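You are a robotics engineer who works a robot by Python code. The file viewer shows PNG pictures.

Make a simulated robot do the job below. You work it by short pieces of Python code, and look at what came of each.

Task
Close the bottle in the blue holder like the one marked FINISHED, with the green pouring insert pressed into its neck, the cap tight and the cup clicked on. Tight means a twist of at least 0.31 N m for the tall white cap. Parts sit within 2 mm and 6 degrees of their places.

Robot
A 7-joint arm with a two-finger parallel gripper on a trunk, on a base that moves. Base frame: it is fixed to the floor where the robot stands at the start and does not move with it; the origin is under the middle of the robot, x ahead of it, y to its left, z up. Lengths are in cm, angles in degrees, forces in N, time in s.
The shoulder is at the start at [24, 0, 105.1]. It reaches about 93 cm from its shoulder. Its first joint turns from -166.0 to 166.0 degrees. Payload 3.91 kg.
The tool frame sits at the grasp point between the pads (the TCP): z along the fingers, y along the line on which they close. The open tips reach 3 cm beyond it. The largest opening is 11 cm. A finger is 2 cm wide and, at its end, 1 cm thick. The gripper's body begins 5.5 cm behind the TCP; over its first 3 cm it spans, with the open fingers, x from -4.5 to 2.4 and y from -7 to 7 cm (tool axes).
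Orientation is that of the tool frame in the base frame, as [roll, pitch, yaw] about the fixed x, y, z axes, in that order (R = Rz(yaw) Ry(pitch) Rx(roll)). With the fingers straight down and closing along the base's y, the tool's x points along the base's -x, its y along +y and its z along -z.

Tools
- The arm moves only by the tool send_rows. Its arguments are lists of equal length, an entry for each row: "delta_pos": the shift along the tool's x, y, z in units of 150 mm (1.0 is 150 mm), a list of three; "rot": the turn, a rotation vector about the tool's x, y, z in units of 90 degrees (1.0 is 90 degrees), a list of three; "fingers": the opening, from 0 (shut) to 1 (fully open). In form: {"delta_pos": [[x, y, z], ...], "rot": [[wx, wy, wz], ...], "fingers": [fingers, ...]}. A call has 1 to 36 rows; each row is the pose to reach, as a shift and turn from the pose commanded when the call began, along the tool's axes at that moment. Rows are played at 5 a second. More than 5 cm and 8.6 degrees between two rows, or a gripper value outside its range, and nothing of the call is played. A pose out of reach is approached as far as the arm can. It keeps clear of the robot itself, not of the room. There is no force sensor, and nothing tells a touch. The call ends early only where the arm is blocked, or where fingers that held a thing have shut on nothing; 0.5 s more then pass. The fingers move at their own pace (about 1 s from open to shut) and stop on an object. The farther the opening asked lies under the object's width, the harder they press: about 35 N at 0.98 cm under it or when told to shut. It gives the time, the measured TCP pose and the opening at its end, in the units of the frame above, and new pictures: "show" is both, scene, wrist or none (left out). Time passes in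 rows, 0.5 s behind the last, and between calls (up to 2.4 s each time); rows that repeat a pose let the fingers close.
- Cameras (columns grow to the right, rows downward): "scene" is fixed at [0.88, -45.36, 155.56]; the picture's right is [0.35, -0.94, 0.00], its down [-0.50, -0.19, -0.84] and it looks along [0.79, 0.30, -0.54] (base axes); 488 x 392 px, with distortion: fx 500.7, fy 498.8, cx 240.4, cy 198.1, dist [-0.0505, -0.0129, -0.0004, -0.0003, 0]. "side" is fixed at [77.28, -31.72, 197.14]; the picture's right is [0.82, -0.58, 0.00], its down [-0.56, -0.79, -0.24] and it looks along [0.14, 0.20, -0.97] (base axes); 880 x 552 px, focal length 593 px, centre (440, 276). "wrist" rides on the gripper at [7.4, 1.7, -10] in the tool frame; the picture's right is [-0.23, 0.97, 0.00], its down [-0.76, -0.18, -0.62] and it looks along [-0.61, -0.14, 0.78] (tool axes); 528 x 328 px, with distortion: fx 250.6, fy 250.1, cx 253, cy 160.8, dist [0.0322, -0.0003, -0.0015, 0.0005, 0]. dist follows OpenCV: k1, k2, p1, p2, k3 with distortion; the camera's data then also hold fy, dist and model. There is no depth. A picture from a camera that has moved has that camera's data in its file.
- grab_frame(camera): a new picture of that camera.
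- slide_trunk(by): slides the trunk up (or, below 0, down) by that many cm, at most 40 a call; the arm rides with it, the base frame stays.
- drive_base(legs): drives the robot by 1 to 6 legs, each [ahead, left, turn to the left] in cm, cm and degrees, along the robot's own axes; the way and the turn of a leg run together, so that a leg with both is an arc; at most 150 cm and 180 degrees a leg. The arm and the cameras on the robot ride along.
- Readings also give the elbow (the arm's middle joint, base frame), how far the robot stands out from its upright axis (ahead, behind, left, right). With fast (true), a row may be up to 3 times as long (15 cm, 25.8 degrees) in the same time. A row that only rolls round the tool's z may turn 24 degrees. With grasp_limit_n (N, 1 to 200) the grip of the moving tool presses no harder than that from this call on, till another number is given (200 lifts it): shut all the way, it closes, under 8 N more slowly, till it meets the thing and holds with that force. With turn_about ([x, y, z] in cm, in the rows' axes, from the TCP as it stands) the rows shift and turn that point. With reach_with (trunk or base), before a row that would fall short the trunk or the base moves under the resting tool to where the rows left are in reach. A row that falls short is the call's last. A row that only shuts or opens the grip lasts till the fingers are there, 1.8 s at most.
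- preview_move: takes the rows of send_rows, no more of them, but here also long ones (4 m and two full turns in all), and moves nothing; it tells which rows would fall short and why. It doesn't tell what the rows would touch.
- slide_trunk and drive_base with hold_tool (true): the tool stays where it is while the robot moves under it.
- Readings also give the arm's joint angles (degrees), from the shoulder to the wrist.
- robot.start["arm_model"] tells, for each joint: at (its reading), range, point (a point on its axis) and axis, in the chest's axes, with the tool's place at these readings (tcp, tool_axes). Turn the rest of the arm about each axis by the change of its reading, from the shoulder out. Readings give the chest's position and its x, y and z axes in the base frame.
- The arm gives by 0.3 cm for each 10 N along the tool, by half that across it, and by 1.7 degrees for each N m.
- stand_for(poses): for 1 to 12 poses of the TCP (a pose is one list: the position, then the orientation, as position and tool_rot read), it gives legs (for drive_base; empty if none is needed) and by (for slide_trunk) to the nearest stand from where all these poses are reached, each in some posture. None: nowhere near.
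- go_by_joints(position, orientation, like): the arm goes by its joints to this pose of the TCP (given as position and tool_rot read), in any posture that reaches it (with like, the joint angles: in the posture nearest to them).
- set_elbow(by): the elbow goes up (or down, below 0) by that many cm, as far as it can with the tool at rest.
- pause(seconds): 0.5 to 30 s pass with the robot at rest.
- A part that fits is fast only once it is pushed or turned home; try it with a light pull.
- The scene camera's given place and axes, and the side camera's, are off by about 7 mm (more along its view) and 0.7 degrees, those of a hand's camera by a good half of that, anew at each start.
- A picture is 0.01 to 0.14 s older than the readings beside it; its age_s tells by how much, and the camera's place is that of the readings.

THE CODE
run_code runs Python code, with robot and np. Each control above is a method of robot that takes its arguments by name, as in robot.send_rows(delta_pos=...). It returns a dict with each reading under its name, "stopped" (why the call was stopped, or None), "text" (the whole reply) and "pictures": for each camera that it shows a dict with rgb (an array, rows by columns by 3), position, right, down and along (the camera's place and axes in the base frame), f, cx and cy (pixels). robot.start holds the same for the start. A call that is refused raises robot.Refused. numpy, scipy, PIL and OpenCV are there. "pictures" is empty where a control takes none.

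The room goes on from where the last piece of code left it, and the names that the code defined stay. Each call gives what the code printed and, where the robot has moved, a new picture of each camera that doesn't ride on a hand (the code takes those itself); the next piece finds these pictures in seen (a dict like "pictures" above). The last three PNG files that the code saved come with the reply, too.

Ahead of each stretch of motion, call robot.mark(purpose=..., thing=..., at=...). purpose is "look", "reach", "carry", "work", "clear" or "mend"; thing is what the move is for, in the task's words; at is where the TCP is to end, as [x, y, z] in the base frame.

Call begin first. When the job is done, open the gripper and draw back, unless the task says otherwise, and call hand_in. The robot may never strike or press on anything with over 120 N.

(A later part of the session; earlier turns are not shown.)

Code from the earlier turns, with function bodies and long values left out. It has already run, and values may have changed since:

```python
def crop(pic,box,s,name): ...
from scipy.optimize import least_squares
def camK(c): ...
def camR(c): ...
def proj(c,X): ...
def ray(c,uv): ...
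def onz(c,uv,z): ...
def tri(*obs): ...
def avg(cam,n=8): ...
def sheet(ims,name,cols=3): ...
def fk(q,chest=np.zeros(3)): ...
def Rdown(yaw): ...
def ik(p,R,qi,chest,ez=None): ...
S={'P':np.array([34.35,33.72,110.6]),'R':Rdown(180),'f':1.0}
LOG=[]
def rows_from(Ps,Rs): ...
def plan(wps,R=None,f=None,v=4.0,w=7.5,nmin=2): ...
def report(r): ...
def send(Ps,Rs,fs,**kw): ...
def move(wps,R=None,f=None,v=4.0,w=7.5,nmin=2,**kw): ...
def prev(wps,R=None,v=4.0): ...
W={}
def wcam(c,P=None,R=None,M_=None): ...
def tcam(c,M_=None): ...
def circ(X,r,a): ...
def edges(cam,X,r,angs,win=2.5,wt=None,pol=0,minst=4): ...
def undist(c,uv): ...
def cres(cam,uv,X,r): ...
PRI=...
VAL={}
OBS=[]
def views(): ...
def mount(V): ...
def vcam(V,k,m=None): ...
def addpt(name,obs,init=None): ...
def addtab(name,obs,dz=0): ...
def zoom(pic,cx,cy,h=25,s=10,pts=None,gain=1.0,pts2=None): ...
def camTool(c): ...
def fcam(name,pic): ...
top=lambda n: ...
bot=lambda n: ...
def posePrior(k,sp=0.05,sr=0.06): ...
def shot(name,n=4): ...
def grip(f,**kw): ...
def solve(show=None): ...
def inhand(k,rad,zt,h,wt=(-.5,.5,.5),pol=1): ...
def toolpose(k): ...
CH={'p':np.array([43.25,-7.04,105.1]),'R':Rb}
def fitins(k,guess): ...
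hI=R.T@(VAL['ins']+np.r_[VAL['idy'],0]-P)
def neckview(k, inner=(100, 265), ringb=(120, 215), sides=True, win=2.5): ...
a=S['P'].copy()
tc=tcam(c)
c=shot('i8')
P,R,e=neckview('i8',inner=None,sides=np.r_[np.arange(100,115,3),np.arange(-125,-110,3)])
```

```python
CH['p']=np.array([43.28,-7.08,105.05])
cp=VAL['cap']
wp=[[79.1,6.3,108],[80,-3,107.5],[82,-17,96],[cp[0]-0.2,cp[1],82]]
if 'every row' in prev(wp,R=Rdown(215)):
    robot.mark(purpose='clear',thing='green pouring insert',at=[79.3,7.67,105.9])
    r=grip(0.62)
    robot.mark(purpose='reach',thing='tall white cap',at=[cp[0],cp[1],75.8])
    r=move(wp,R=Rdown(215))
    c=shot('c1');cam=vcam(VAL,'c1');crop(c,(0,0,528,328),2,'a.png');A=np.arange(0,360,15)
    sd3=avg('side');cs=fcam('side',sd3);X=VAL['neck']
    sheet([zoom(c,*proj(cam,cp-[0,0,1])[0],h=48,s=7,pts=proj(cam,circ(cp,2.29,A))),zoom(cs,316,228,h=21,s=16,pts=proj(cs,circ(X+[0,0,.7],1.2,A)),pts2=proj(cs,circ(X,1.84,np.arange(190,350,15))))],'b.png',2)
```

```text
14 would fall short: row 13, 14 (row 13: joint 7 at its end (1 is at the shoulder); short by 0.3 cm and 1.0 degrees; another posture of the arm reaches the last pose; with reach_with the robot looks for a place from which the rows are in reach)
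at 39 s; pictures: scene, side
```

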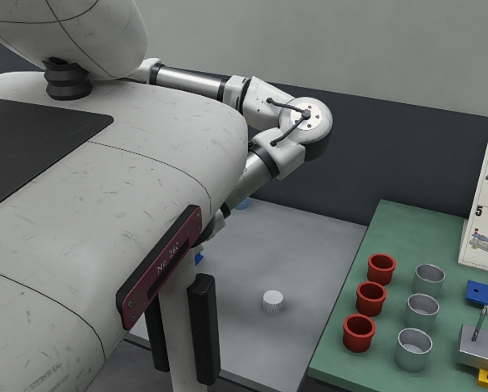

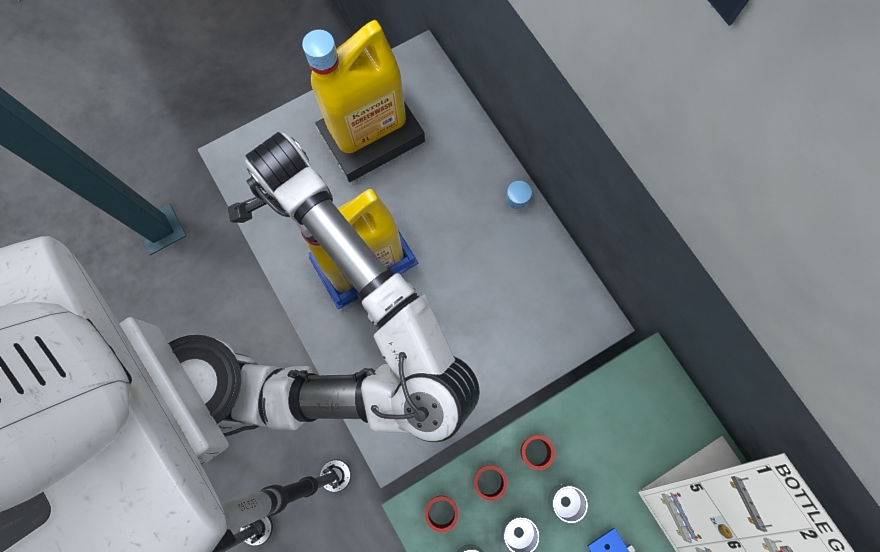

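```python
if 'every row' in prev(wp+[[cp[0]-0.2,cp[1],75.5]]):
    robot.mark(purpose='clear',thing='green pouring insert',at=[79.3,7.67,105.9])
    r=grip(0.62,grasp_limit_n=200)
    robot.mark(purpose='reach',thing='tall white cap',at=[cp[0],cp[1],75.8])
    r=move(wp)
    c=shot('c1');cam=vcam(VAL,'c1');crop(c,(0,0,528,328),2,'a.png');A=np.arange(0,360,15)
    sd3=avg('side');cs=fcam('side',sd3);X=VAL['neck']
    sheet([zoom(c,*proj(cam,cp-[0,0,1])[0],h=48,s=7,pts=proj(cam,circ(cp,2.29,A))),zoom(cs,316,228,h=21,s=16,pts=proj(cs,circ(X+[0,0,.7],1.2,A)),pts2=proj(cs,circ(X,1.84,np.arange(190,350,15))))],'b.png',2)
```

```text
16 every row is in reach
t 40.8 stopped None | cmd [ 78.96   7.6  105.85] pos [79.3, 7.62, 105.9] rot [179.9, -0.3, -179.7] w 6.85 
   q [44.2, 110.7, -59.5, 130.1, -54.0, 97.7, -86.0] elbow [79.02, -27.65, 119.48] chest [43.12, -7.05, 105.09]
t 44.0 stopped None | cmd [ 82.56 -22.7   82.  ] pos [82.67, -22.83, 81.77] rot [-179.8, -0.3, 179.8] w 6.85 
   q [96.0, 90.0, -94.8, 136.0, -93.4, 87.0, -139.7] elbow [52.95, -43.16, 104.82] chest [43.2, -7.11, 104.9]
c1 dev [[0.19, -0.04, -0.04], [0.11, -0.13, -0.23], [0.12, -0.07, -0.05]] -> [ 0.14 -0.08 -0.1 ] [-0.22  0.22 -0.14] true [ 82.7  -22.78  81.9 ]
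at 44 s; pictures: scene, side, a.png, b.png
```

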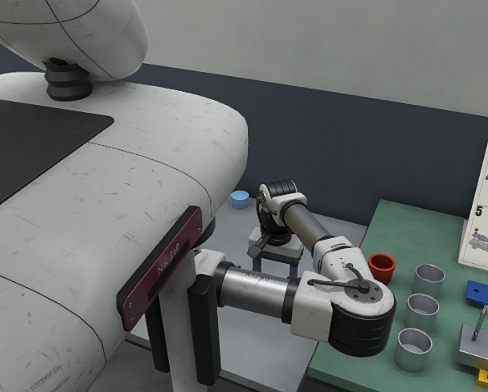

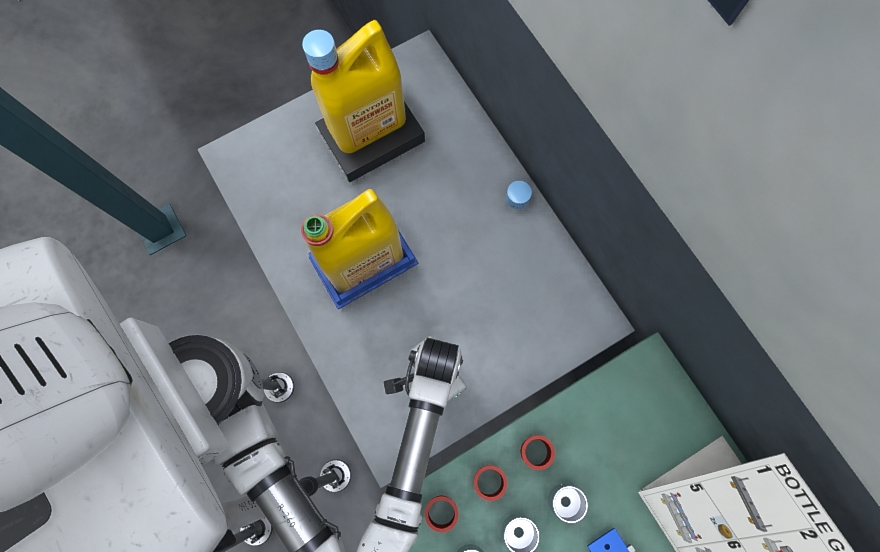

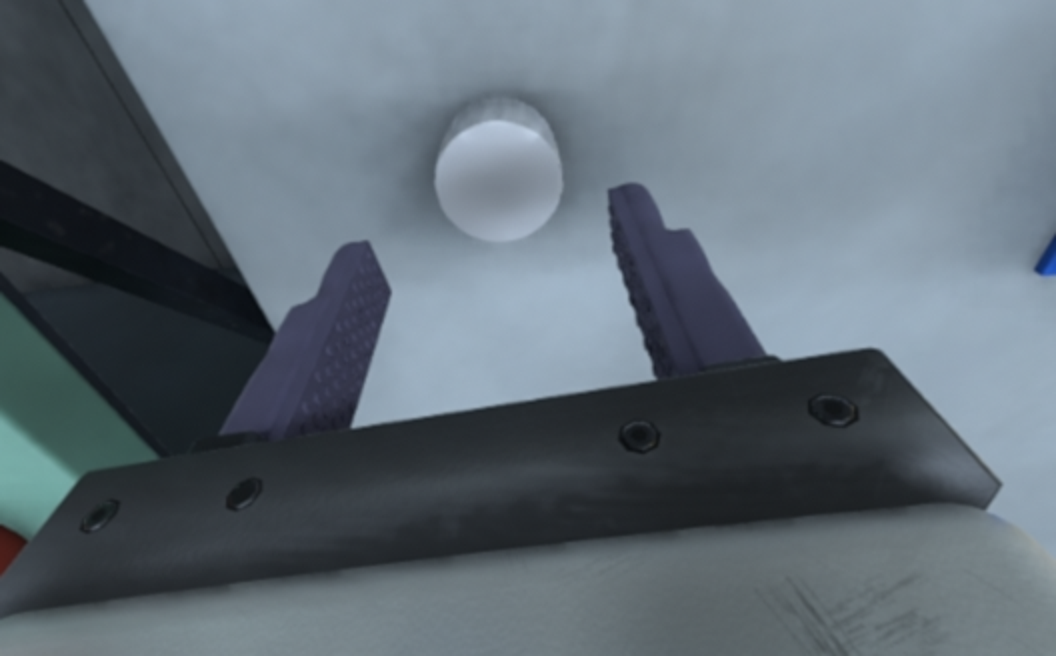

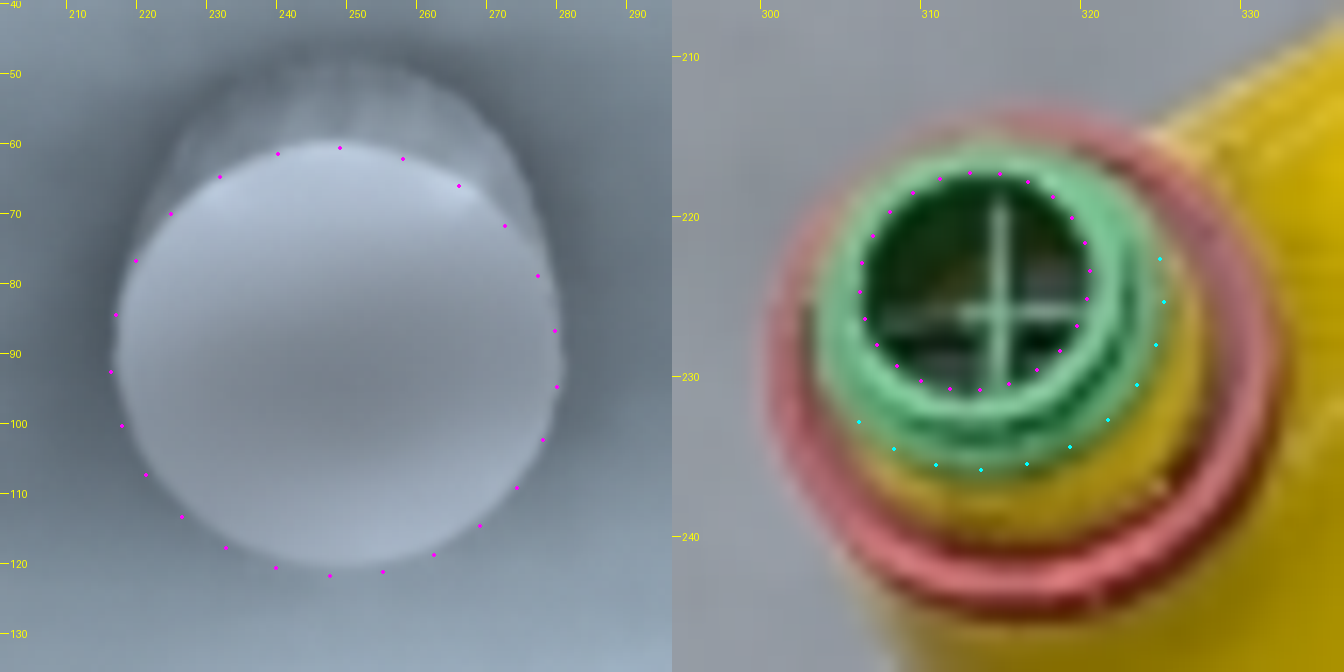

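```python
PRI['capn']=(np.array([2.27]),0.05)
cam=vcam(VAL,'c1');Xk=onz(cam,(249,91.3),cp[2])
e=edges(cam,Xk,2.27,np.arange(0,360,6),win=2.5,wt=(1,0,0),pol=-1,minst=2);print(len(e));OBS.append(('c1',e,lambda V:(V['cap'],V['capn'][0])))
solve(['mt','mr','tab','neck','cap','capn','capd','dp_c1'])
cp=VAL['cap'];g=np.array([cp[0],cp[1],VAL['tab'][0]+3.85]);dv=VAL['dp_c1']
r=move([g-[dv[0]+0.06,dv[1]+0.03,0]],f=0.55,v=2)
c=shot('c2');tc=tcam(c)
def fitcap(k,p,rad,angs=np.arange(0,360,5),wt=(1,0,0),pol=-1,zs=8):
    tc=tcam(W[k]);p=np.array(p,float);z=p[2]
    for win in(4,2):
        e=edges(tc,p,rad,angs,win=win,wt=wt,pol=pol,minst=2)
        s=least_squares(lambda p:np.r_[cres(tc,e,p,rad),zs*(p[2]-z)],p,loss='soft_l1',f_scale=.2);p=s.x
    print(k,'top in tool',p,s.fun.std().round(2),len(e));return p,e
P,R=toolpose('c2');p,e=fitcap('c2',R.T@(cp-P),VAL['capn'][0])
zoom(c,245,125,h=60,s=7,gain=1.3,pts2=e).save('a.png')
```

```text
60
..; i0 0.1; side 0.06; i1 0.12; i1 0.06; i1 0.1; i0 0.31; side 0.15; scene 0.18; n1 0.32; i0 0.31; i2 0.13; i3 0.1; i4 0.09; i4 0.11; i4 0.23; c1 0.61; 
mt [-0.26  0.31 -0.03] +- [0.04 0.02 0.08]
mr [0.21 0.08 0.34] +- [0.06 0.07 0.05]
tab [71.98] +- [0.09]
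neck [ 79.22   7.69 102.16] +- [0.05 0.02 0.09]
cap [ 82.74 -22.68  74.74] +- [0.05 0.04 0.11]
capn [2.27] +- [0.01]
capd [2.28] +- [0.01]
dp_c1 [ 0.18 -0.12 -0.08] +- [0.03 0.03 0.05]

t 45.6 stopped None | cmd [ 82.5  -22.59  75.83] pos [82.69, -22.43, 75.64] rot [-179.8, -0.3, 179.9] w 6.06 
   q [95.2, 85.4, -104.2, 134.6, -103.2, 83.5, -139.0] elbow [53.33, -43.35, 101.47] chest [43.29, -7.18, 105.04]
c2 dev [[0.22, 0.13, 0.12], [0.19, 0.16, -0.19], [0.11, 0.28, -0.08]] -> [ 0.18  0.19 -0.05] [-0.15  0.2  -0.11] true [ 82.67 -22.4   75.78]
c2 top in tool [-0.09 -0.34  1.13] 0.6 46
at 46 s; pictures: scene, side, a.png
```

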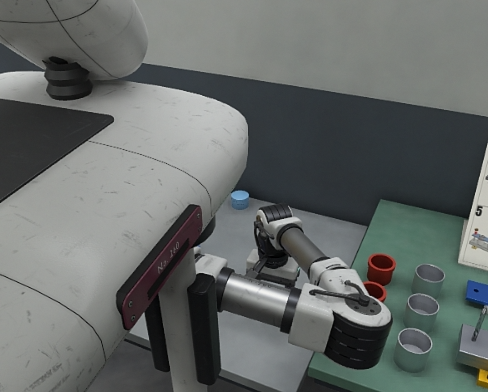

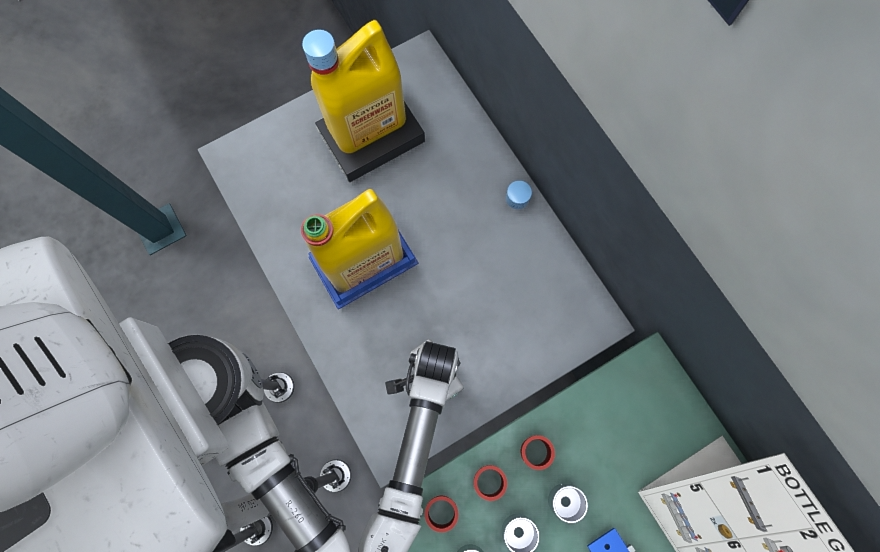

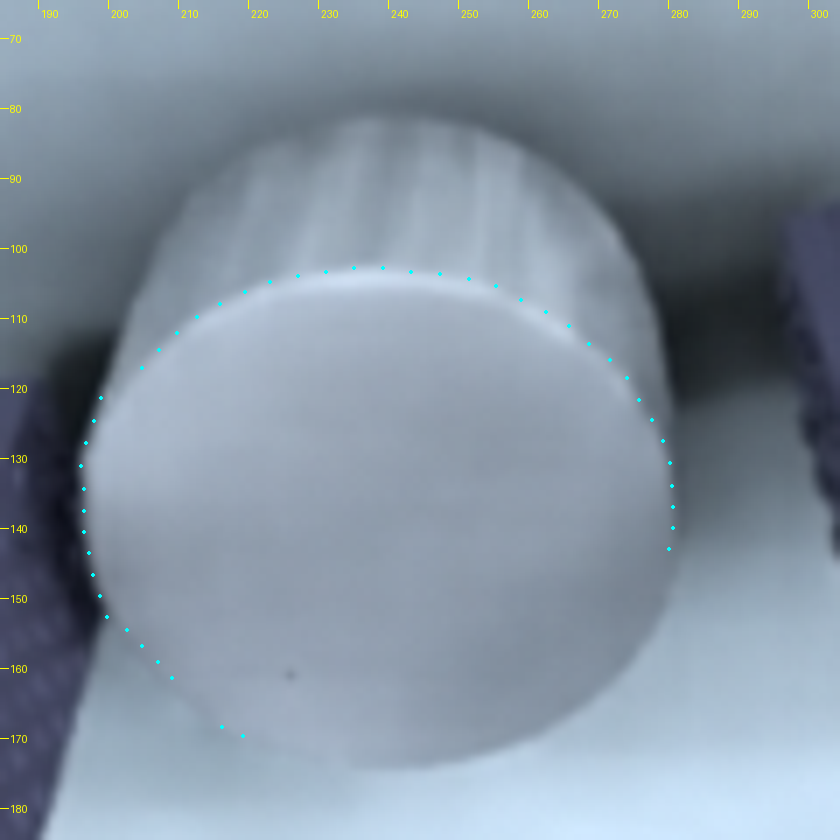

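```python
cam=vcam(VAL,'c1');e=edges(cam,cp,2.26,np.arange(0,360,6),win=2,wt=(1,0,0),pol=0,minst=2);OBS[-1]=('c1',e,lambda V:(V['cap'],V['capn'][0]))
p,e=fitcap('c2',[-0.05,-0.32,1.08],2.26,angs=np.r_[np.arange(-40,85,5),np.arange(105,190,5),np.arange(255,290,5)],pol=0)
OBS.append(('c2',e,lambda V:(V['cap'],V['capn'][0])))
solve(['cap','capn','dp_c1','dp_c2'])
P,R=toolpose('c2');d=VAL['cap']-P;print(d)
g=S['P']+[d[0],d[1]*0.8,0]
r=send([g,g],[S['R']]*2,[0.55,0],grasp_limit_n=7.5)
c=shot('c3');p,e=fitcap('c3',[0,0,-d[2]],VAL['capn'][0],angs=np.r_[np.arange(-40,85,5),np.arange(115,190,5),np.arange(255,290,5)],pol=0)
zoom(c,245,125,h=60,s=7,gain=1.3,pts2=e).save('a.png')
```

```text
c2 top in tool [-0.05 -0.3   1.03] 0.36 45
.. side 0.06; i1 0.11; i1 0.06; i1 0.1; i0 0.31; side 0.16; scene 0.16; n1 0.31; i0 0.32; i2 0.13; i3 0.1; i4 0.09; i4 0.11; i4 0.23; c1 0.39; c2 0.36; 
cap [ 82.74 -22.69  74.73] +- [0.05 0.03 0.1 ]
capn [2.27] +- [0.01]
dp_c1 [ 0.18 -0.12 -0.09] +- [0.03 0.03 0.04]
dp_c2 [ 0.17  0.21 -0.04] +- [0.03 0.03 0.04]

[ 0.07 -0.31 -1.06]
t 47.3 stopped None | cmd [ 82.56 -22.84  75.83] pos [82.74, -22.69, 75.74] rot [-179.8, -0.3, 179.8] w 4.51 
   q [95.3, 85.5, -104.1, 134.2, -103.1, 83.4, -139.5] elbow [53.47, -43.22, 101.53] chest [43.28, -7.18, 105.04]
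c3 dev [[0.13, 0.15, -0.02], [0.18, 0.15, -0.09], [0.19, 0.23, -0.06]] -> [ 0.16  0.18 -0.06] [-0.15  0.19 -0.19] true [ 82.73 -22.67  75.78]
c3 top in tool [ 0.   -0.    1.09] 0.55 44
at 47 s; pictures: scene, side, a.png
```

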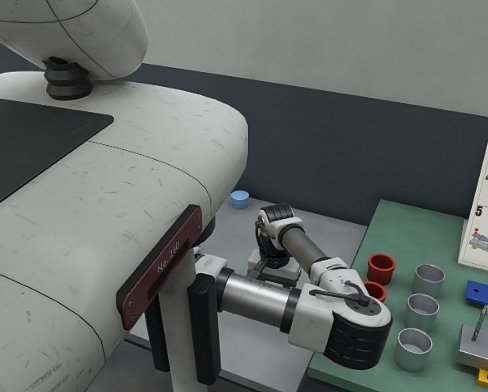

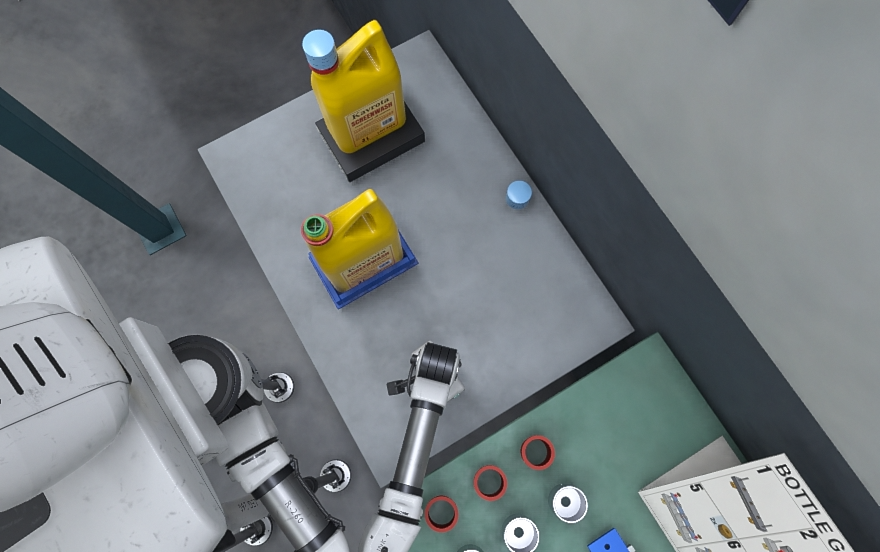

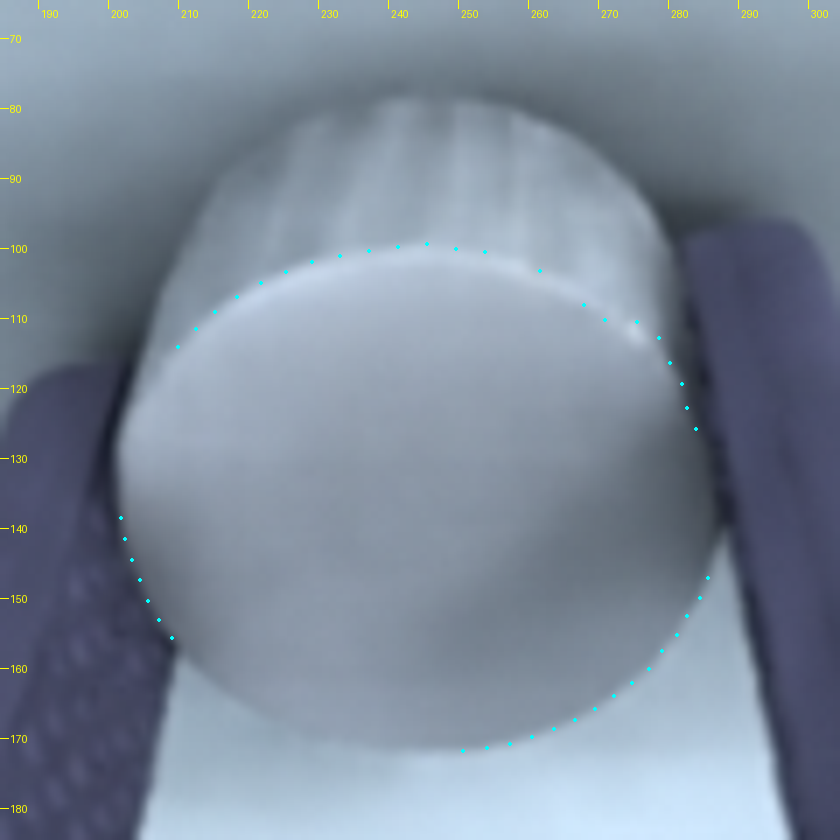

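```python
hC=np.array([0.01,0,1.06])
wp=[[82.4,-22,83],[81,-12,100],[79.5,1,108.8],[78.95,7.58,107.6]]
Ps,Rs,fs=plan(wp,v=3.4);n=len(Ps)
wt=np.minimum(1,np.minimum((np.arange(n)+0.0)/7,(n-np.arange(n))/2.5));yaw=180+75*np.cumsum(wt)/wt.sum();print(np.diff(yaw).max())
Rs=[Rdown(y) for y in yaw];dp,rv=rows_from(Ps,Rs)
t=robot.preview_move(delta_pos=dp,rot=rv,fingers=fs)['text'];print(t)
if 'every row' in t:
    robot.mark(purpose='carry',thing='tall white cap',at=[79.22,7.69,105.2])
    r=send(Ps,Rs,fs,grasp_limit_n=15)
    c=shot('c4');cam=vcam(VAL,'c4');A=np.arange(0,360,10)
    crop(c,(0,0,528,328),2,'a.png')
    zoom(c,245,110,h=70,s=7,gain=1.2,pts=proj(cam,circ(VAL['ring3'],2.68,A)),pts2=proj(tcam(c),circ(hC,2.27,A))).save('b.png')
```

```text
6.147540983606575
every row is in reach
t 51.2 stopped None | cmd [ 78.95   7.58 107.6 ] pos [79.32, 7.68, 107.65] rot [-180.0, -0.2, -104.8] w 4.52 
   q [41.4, 108.5, -56.4, 128.1, -53.9, 102.6, -158.5] elbow [80.48, -27.31, 118.48] chest [43.28, -7.18, 105.05]
c4 dev [[0.34, 0.3, 0.26], [0.37, 0.1, 0.05], [0.3, 0.21, 0.07]] -> [0.33 0.2  0.13] [-0.13  0.04  0.13] true [ 79.28   7.78 107.73]
at 51 s; pictures: scene, side, a.png, b.png
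```

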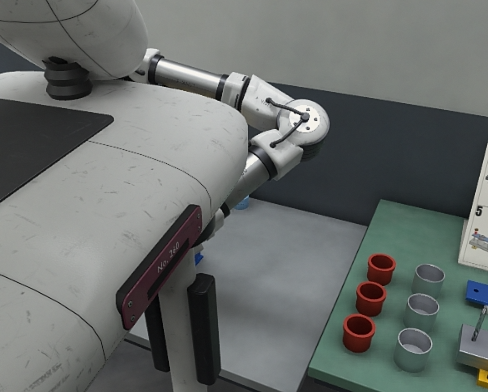

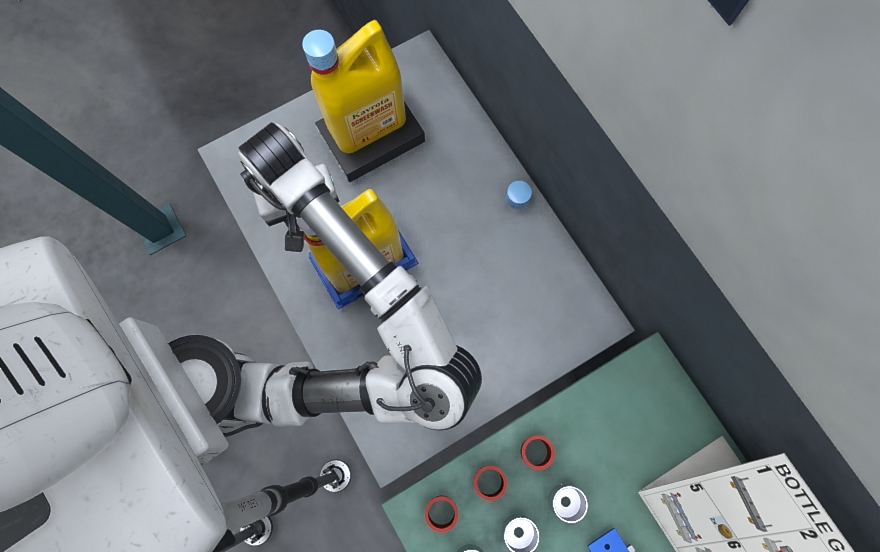

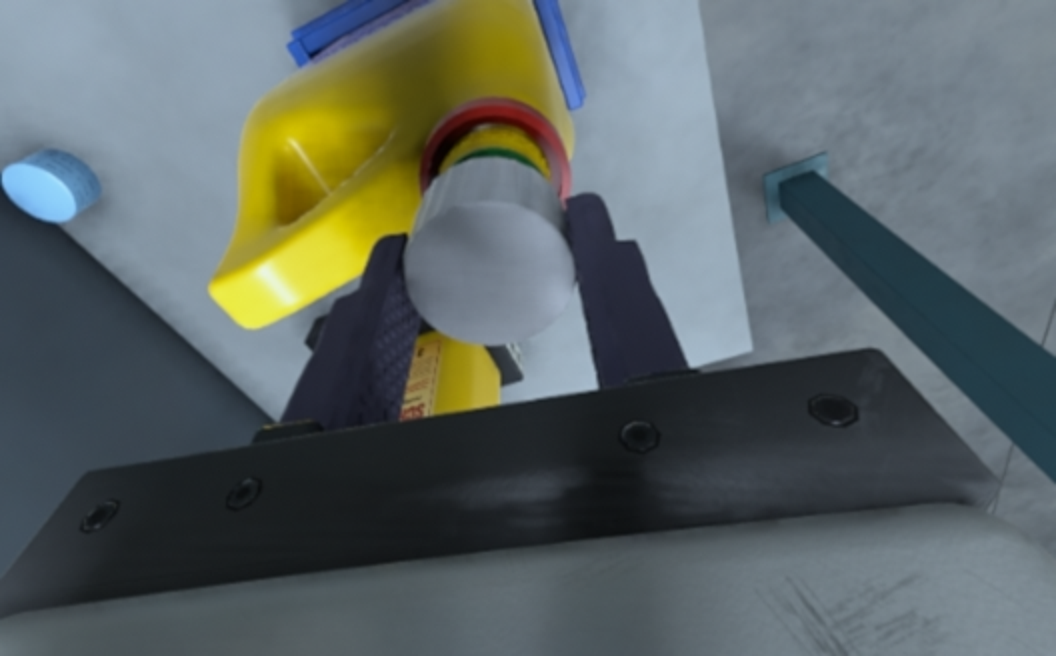

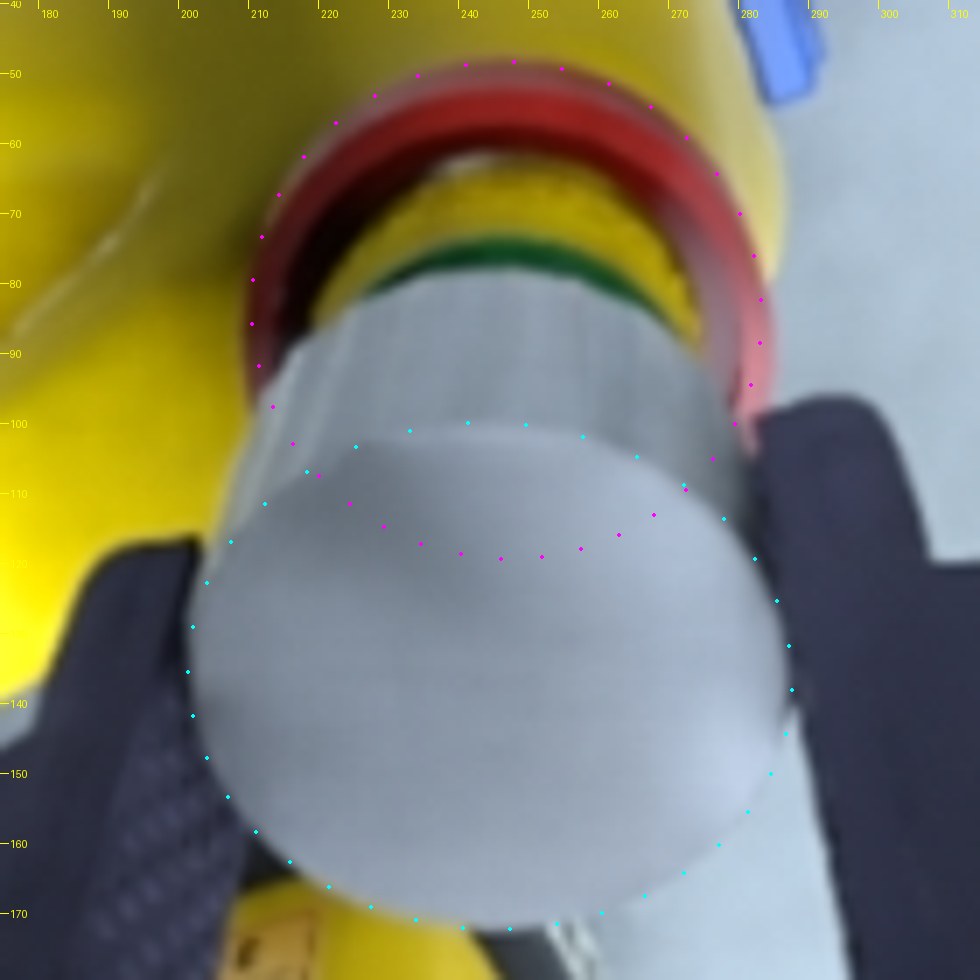

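```python
P,R,e=neckview('c4',inner=None,ringb=(195,290),sides=np.r_[np.arange(150,175,3),np.arange(-35,-5,3)])
off=VAL['neck']-(P+R@(hC+[0,0,2.75]));print(off)
a=S['P']+[off[0],off[1],-0.5]
r=move([a,[a[0],a[1],105.0]],v=0.6)
c=shot('c5');cam=vcam(VAL,'c5')
P,R,e=neckview('c5',inner=None,ringb=(195,290),sides=np.r_[np.arange(170,185,3),np.arange(-45,-30,3)])
zoom(c,245,110,h=70,s=7,gain=1.2,pts=proj(cam,circ(VAL['ring3'],2.68,A)),pts2=proj(tcam(c),circ(hC,2.27,A))).save('b.png')
```

```text
c4 seen dev [0.37 0.22 0.11] tool [ 79.32   7.8  107.71] neck in tool [0.12 0.07 5.55] rms 0.34 [19, 18]
[-0.1  -0.09 -1.74]
t 52.8 stopped None | cmd [ 78.85   7.49 105.  ] pos [79.1, 7.56, 105.14] rot [179.9, -0.2, -104.8] w 4.52 
   q [41.9, 106.4, -58.9, 131.3, -56.6, 100.8, -157.8] elbow [80.25, -27.43, 116.97] chest [43.28, -7.18, 105.05]
c5 dev [[0.24, 0.08, 0.21], [0.25, 0.07, 0.14], [0.22, 0.1, 0.06]] -> [0.24 0.08 0.14] [-0.15  0.08  0.13] true [ 79.09   7.57 105.14]
c5 seen dev [0.33 0.1  0.14] tool [ 79.18   7.59 105.14] neck in tool [-0.12 -0.01  2.98] rms 0.09 [22, 9]
at 53 s; pictures: scene, side, b.png
```

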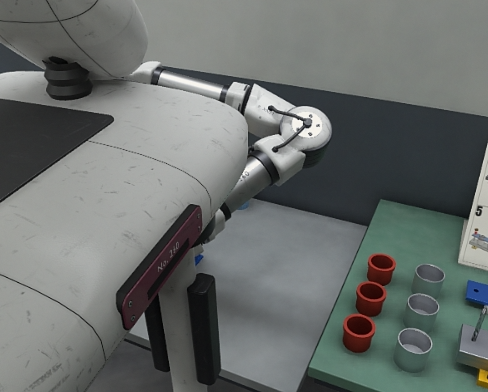

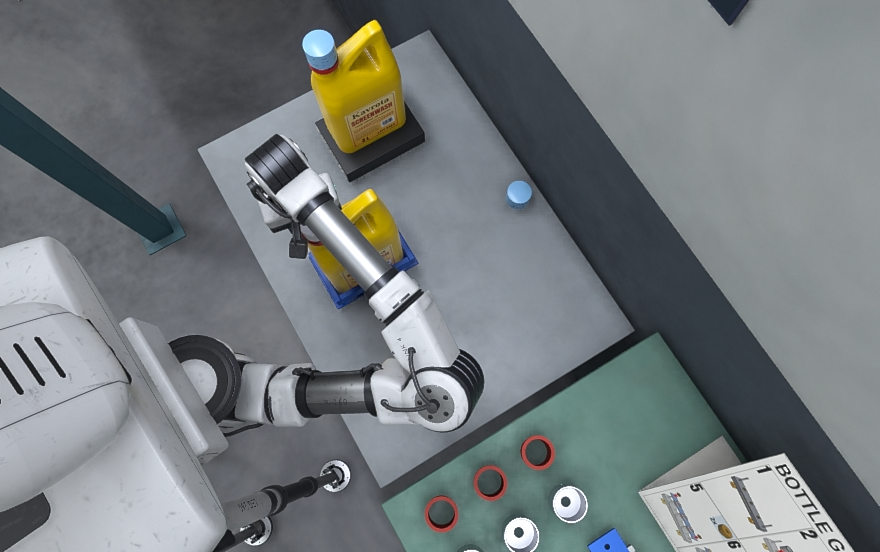

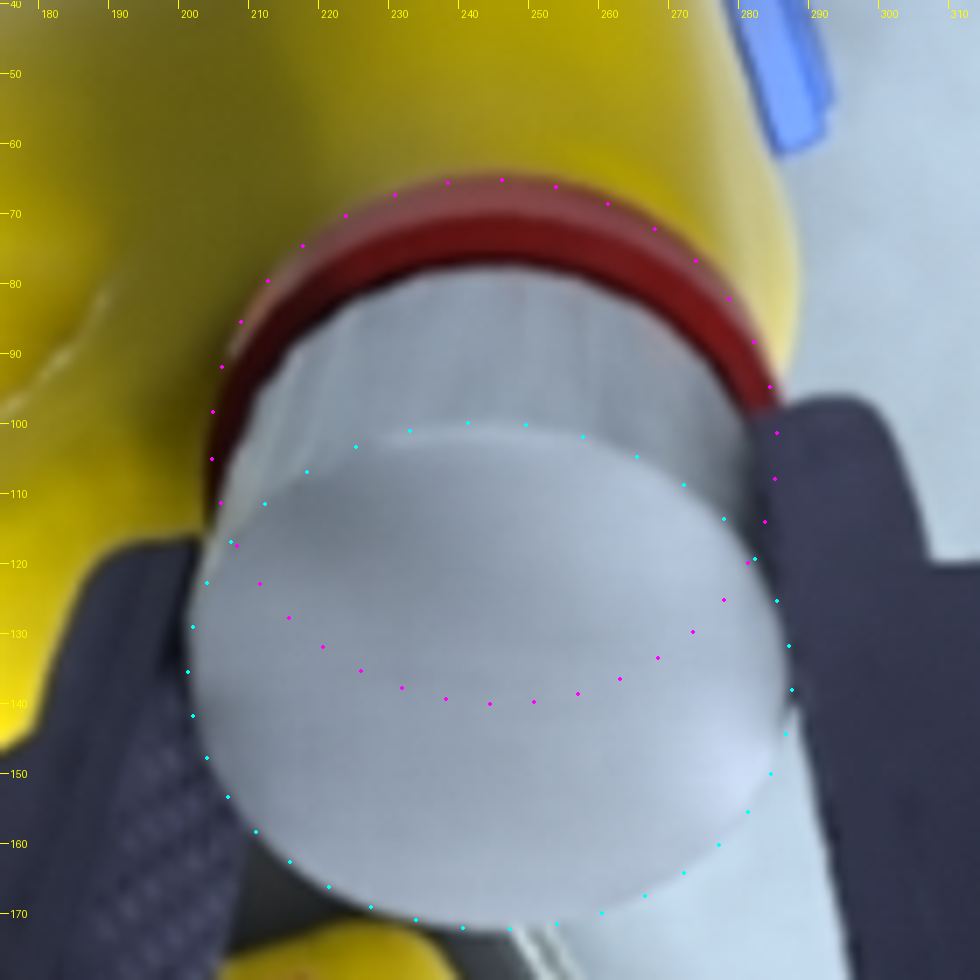

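```python
r=move([S['P']+[0.06,0.09,-0.55]],v=0.3)
c=shot('c6');cam=vcam(VAL,'c6')
P,R,e=neckview('c6',inner=None,ringb=(195,290),sides=np.r_[np.arange(170,185,3),np.arange(-45,-30,3)])
zoom(c,245,110,h=70,s=7,gain=1.2,pts=proj(cam,circ(VAL['ring3'],2.68,A)),pts2=proj(tcam(c),circ(hC,2.27,A))).save('b.png')
```

```text
t 53.6 stopped None | cmd [ 78.91   7.58 104.45] pos [78.99, 7.52, 104.74] rot [-180.0, -0.2, -104.8] w 4.52 
   q [41.7, 106.2, -59.5, 131.5, -57.1, 100.6, -157.7] elbow [80.82, -27.49, 116.96] chest [43.26, -7.19, 105.07]
c6 dev [[0.2, 0.19, 0.46], [0.08, -0.06, 0.29], [0.23, 0.09, 0.23]] -> [0.17 0.07 0.33] [-0.19  0.03  0.14] true [ 79.08   7.65 104.78]
c6 seen dev [0.32 0.1  0.34] tool [ 79.23   7.68 104.79] neck in tool [-0.01  0.01  2.63] rms 0.1 [22, 8]
at 54 s; pictures: scene, side, b.png
```

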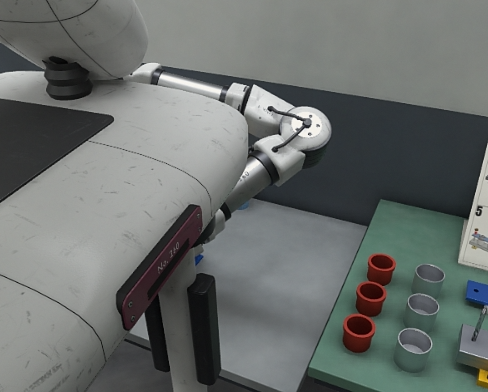

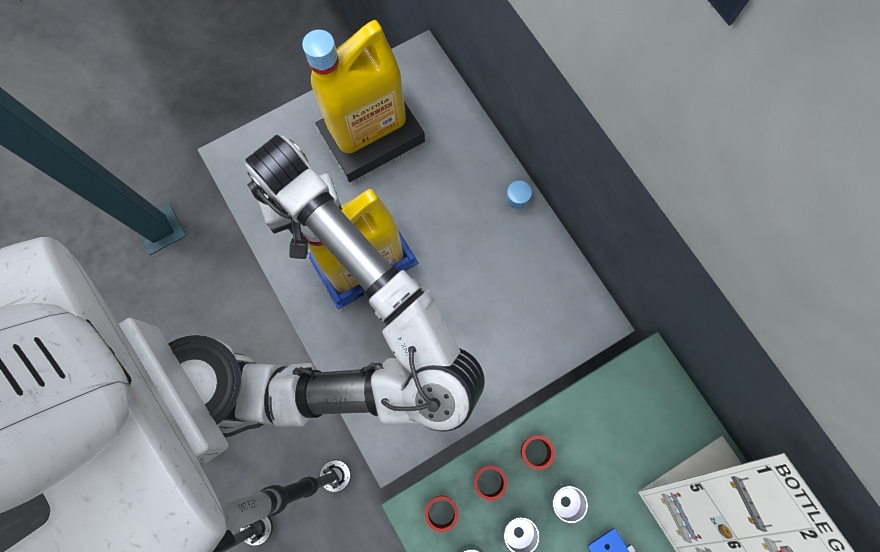

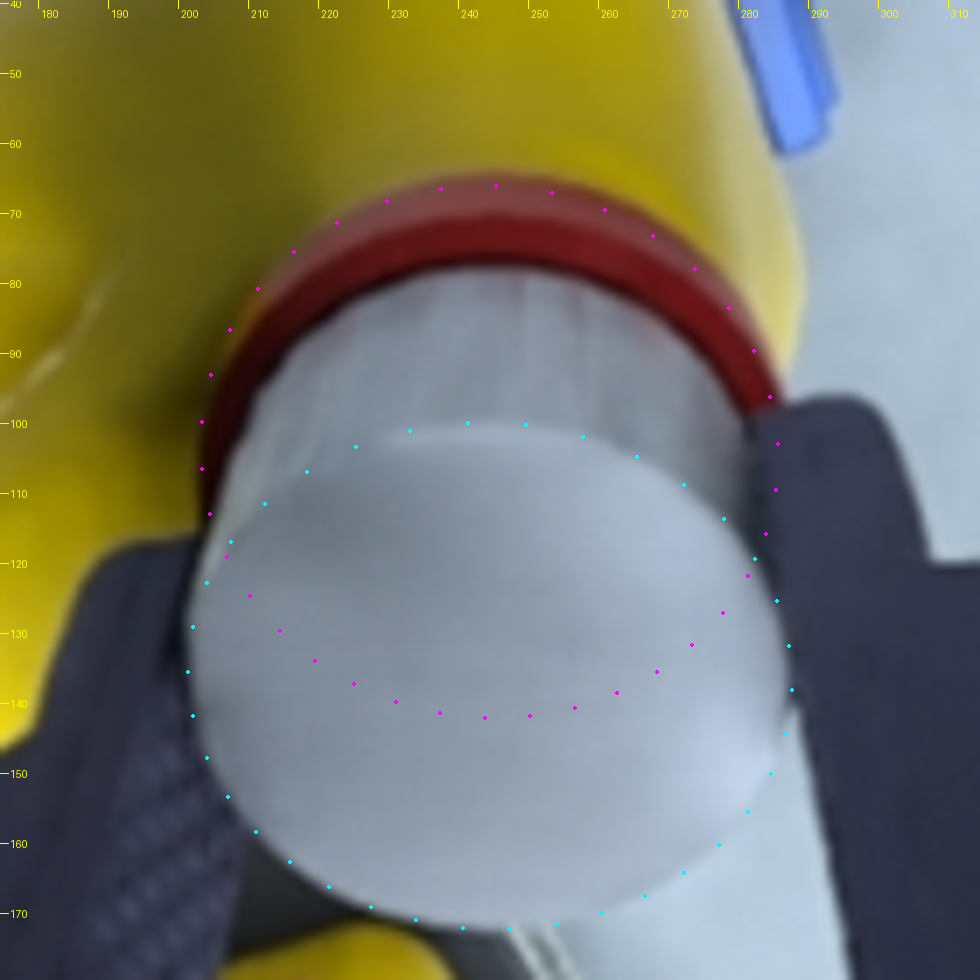

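```python
YAW=[255.0]
def twist(deg,dz=0.0,step=18,**kw):
    n=int(np.ceil(abs(deg)/step))+1;wt=np.ones(n);wt[0]=wt[-1]=0.5;s=np.cumsum(wt)/wt.sum()
    r=robot.send_rows(delta_pos=[[0,0,dz*x/15] for x in s],rot=[[0,0,deg*x/90] for x in s],fingers=[S['f']]*n,**kw)
    YAW[0]-=deg;S['R']=Rdown(YAW[0]);S['P']=S['P']-[0,0,dz];LOG.append((S['P'].copy(),S['R'].copy(),r));report(r);print('yaw cmd',YAW[0])
    if r['stopped']: print(r['text'])
    return r
def look(k):
    c=shot(k);cam=vcam(VAL,k);cs=fcam('side',avg('side',3));c['side']=cs
    sheet([zoom(c,245,110,h=70,s=5,gain=1.2,pts=proj(cam,circ(VAL['ring3'],2.68,A)),pts2=proj(tcam(c),circ(hC,2.27,A))),zoom(cs,360,245,h=70,s=5)],'b.png',2)
    crop(c,(0,0,528,328),2,'a.png');return c
robot.mark(purpose='work',thing='tall white cap',at=[79.22,7.69,104.4])
try: r=twist(216,0.2)
except robot.Refused as ex:
    print('refused',ex);r=twist(216,0)
c=look('c7')
```

```text
t 56.6 stopped None | cmd [ 78.91   7.58 104.25] pos [79.09, 7.47, 104.58] rot [-179.9, 0.0, 39.2] w 4.52 
   q [44.8, 110.5, -61.0, 131.9, -55.4, 95.9, 55.2] elbow [79.21, -28.32, 119.36] chest [43.16, -6.99, 105.04]
yaw cmd 39.0
c7 dev [[0.11, 0.0, 0.41], [0.18, -0.11, 0.33], [0.22, 0.0, 0.25]] -> [ 0.17 -0.03  0.33] [0.03 0.05 0.22] true [ 79.08   7.55 104.58]
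at 57 s; pictures: scene, side, b.png, a.png
```

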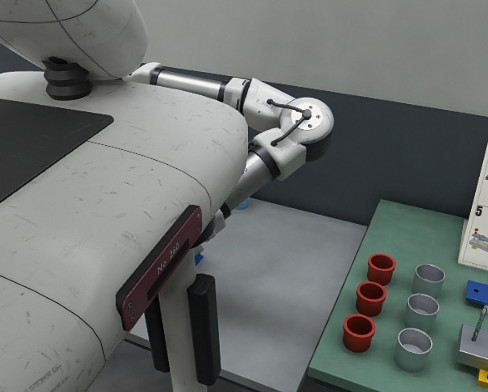

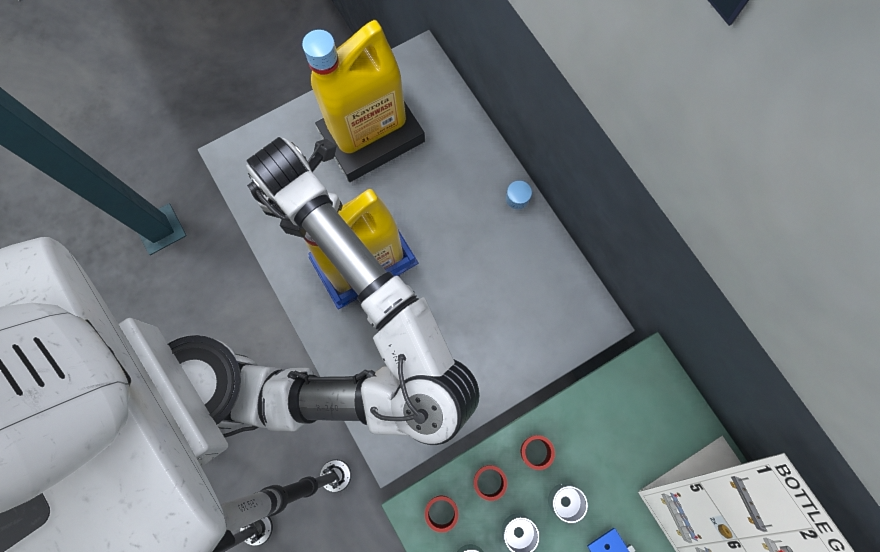

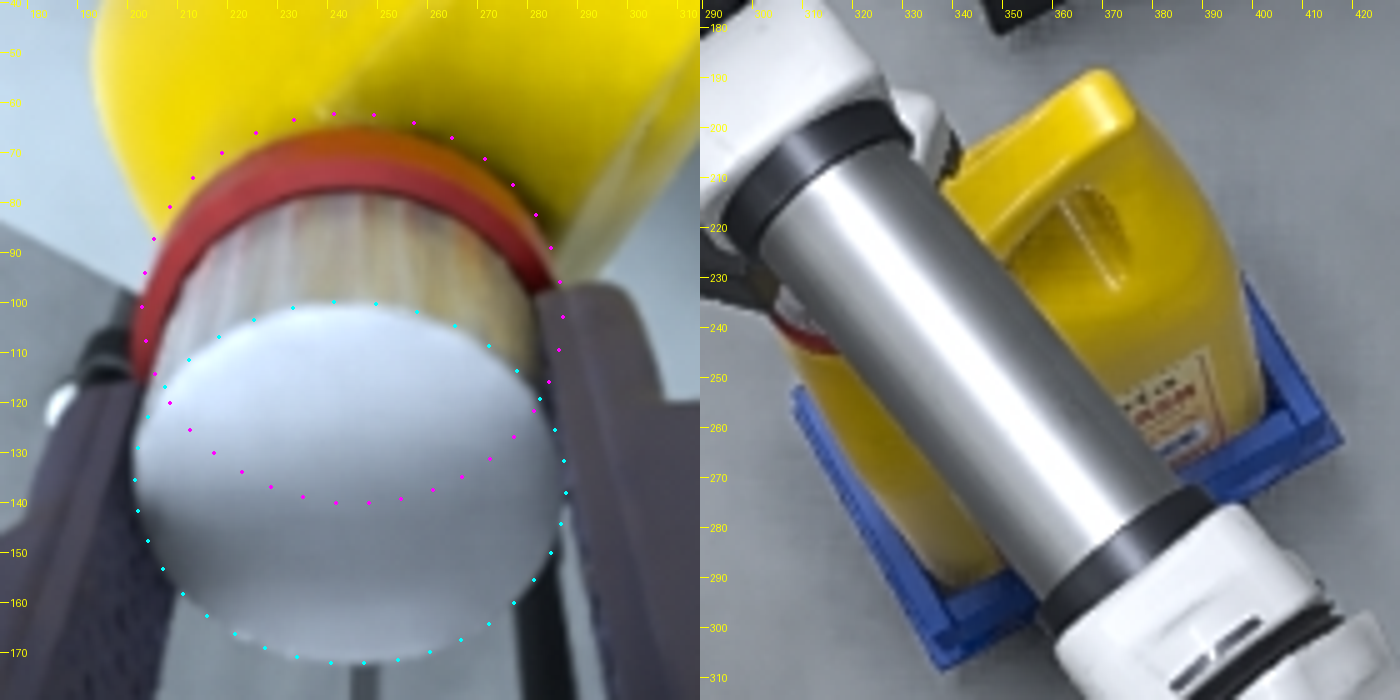

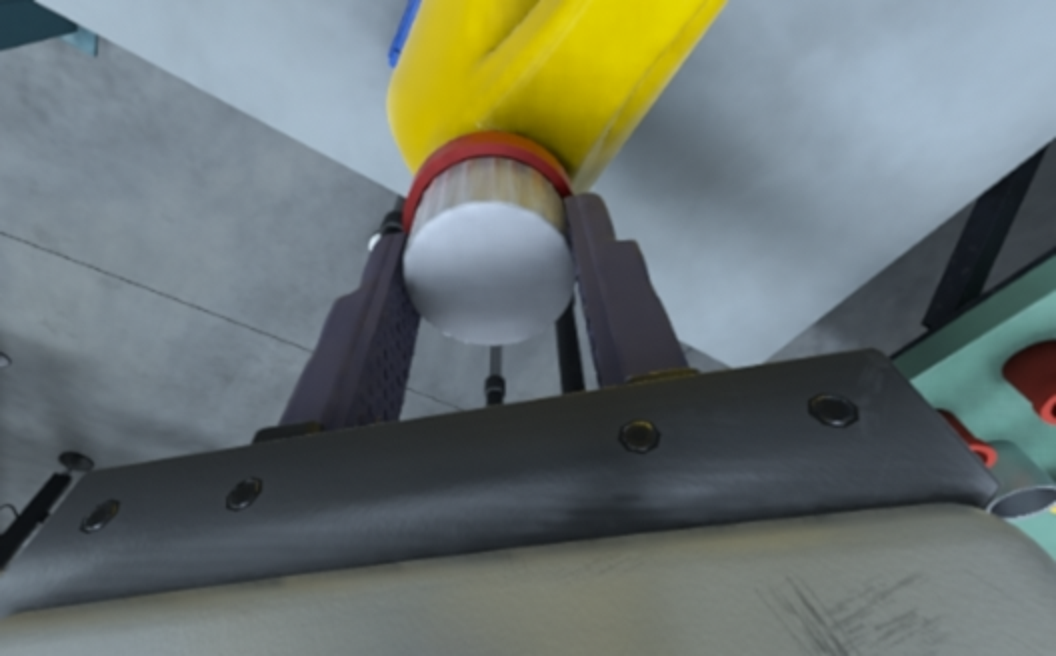

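```python
r=twist(108,0.08,step=14)
c=look('c8')
```

```text
t 58.8 stopped None | cmd [ 78.91   7.58 104.17] pos [79.12, 7.74, 104.39] rot [179.9, 0.1, -68.9] w 4.52 
   q [47.1, 114.5, -62.4, 132.1, -53.8, 91.9, 160.8] elbow [77.67, -28.39, 121.24] chest [43.24, -6.96, 105.13]
yaw cmd -69.0
c8 dev [[0.23, 0.18, 0.45], [0.21, 0.16, 0.22], [0.21, 0.04, 0.13]] -> [0.22 0.13 0.27] [0.11 0.01 0.1 ] true [ 79.13   7.71 104.44]
at 59 s; pictures: scene, side, b.png, a.png
```

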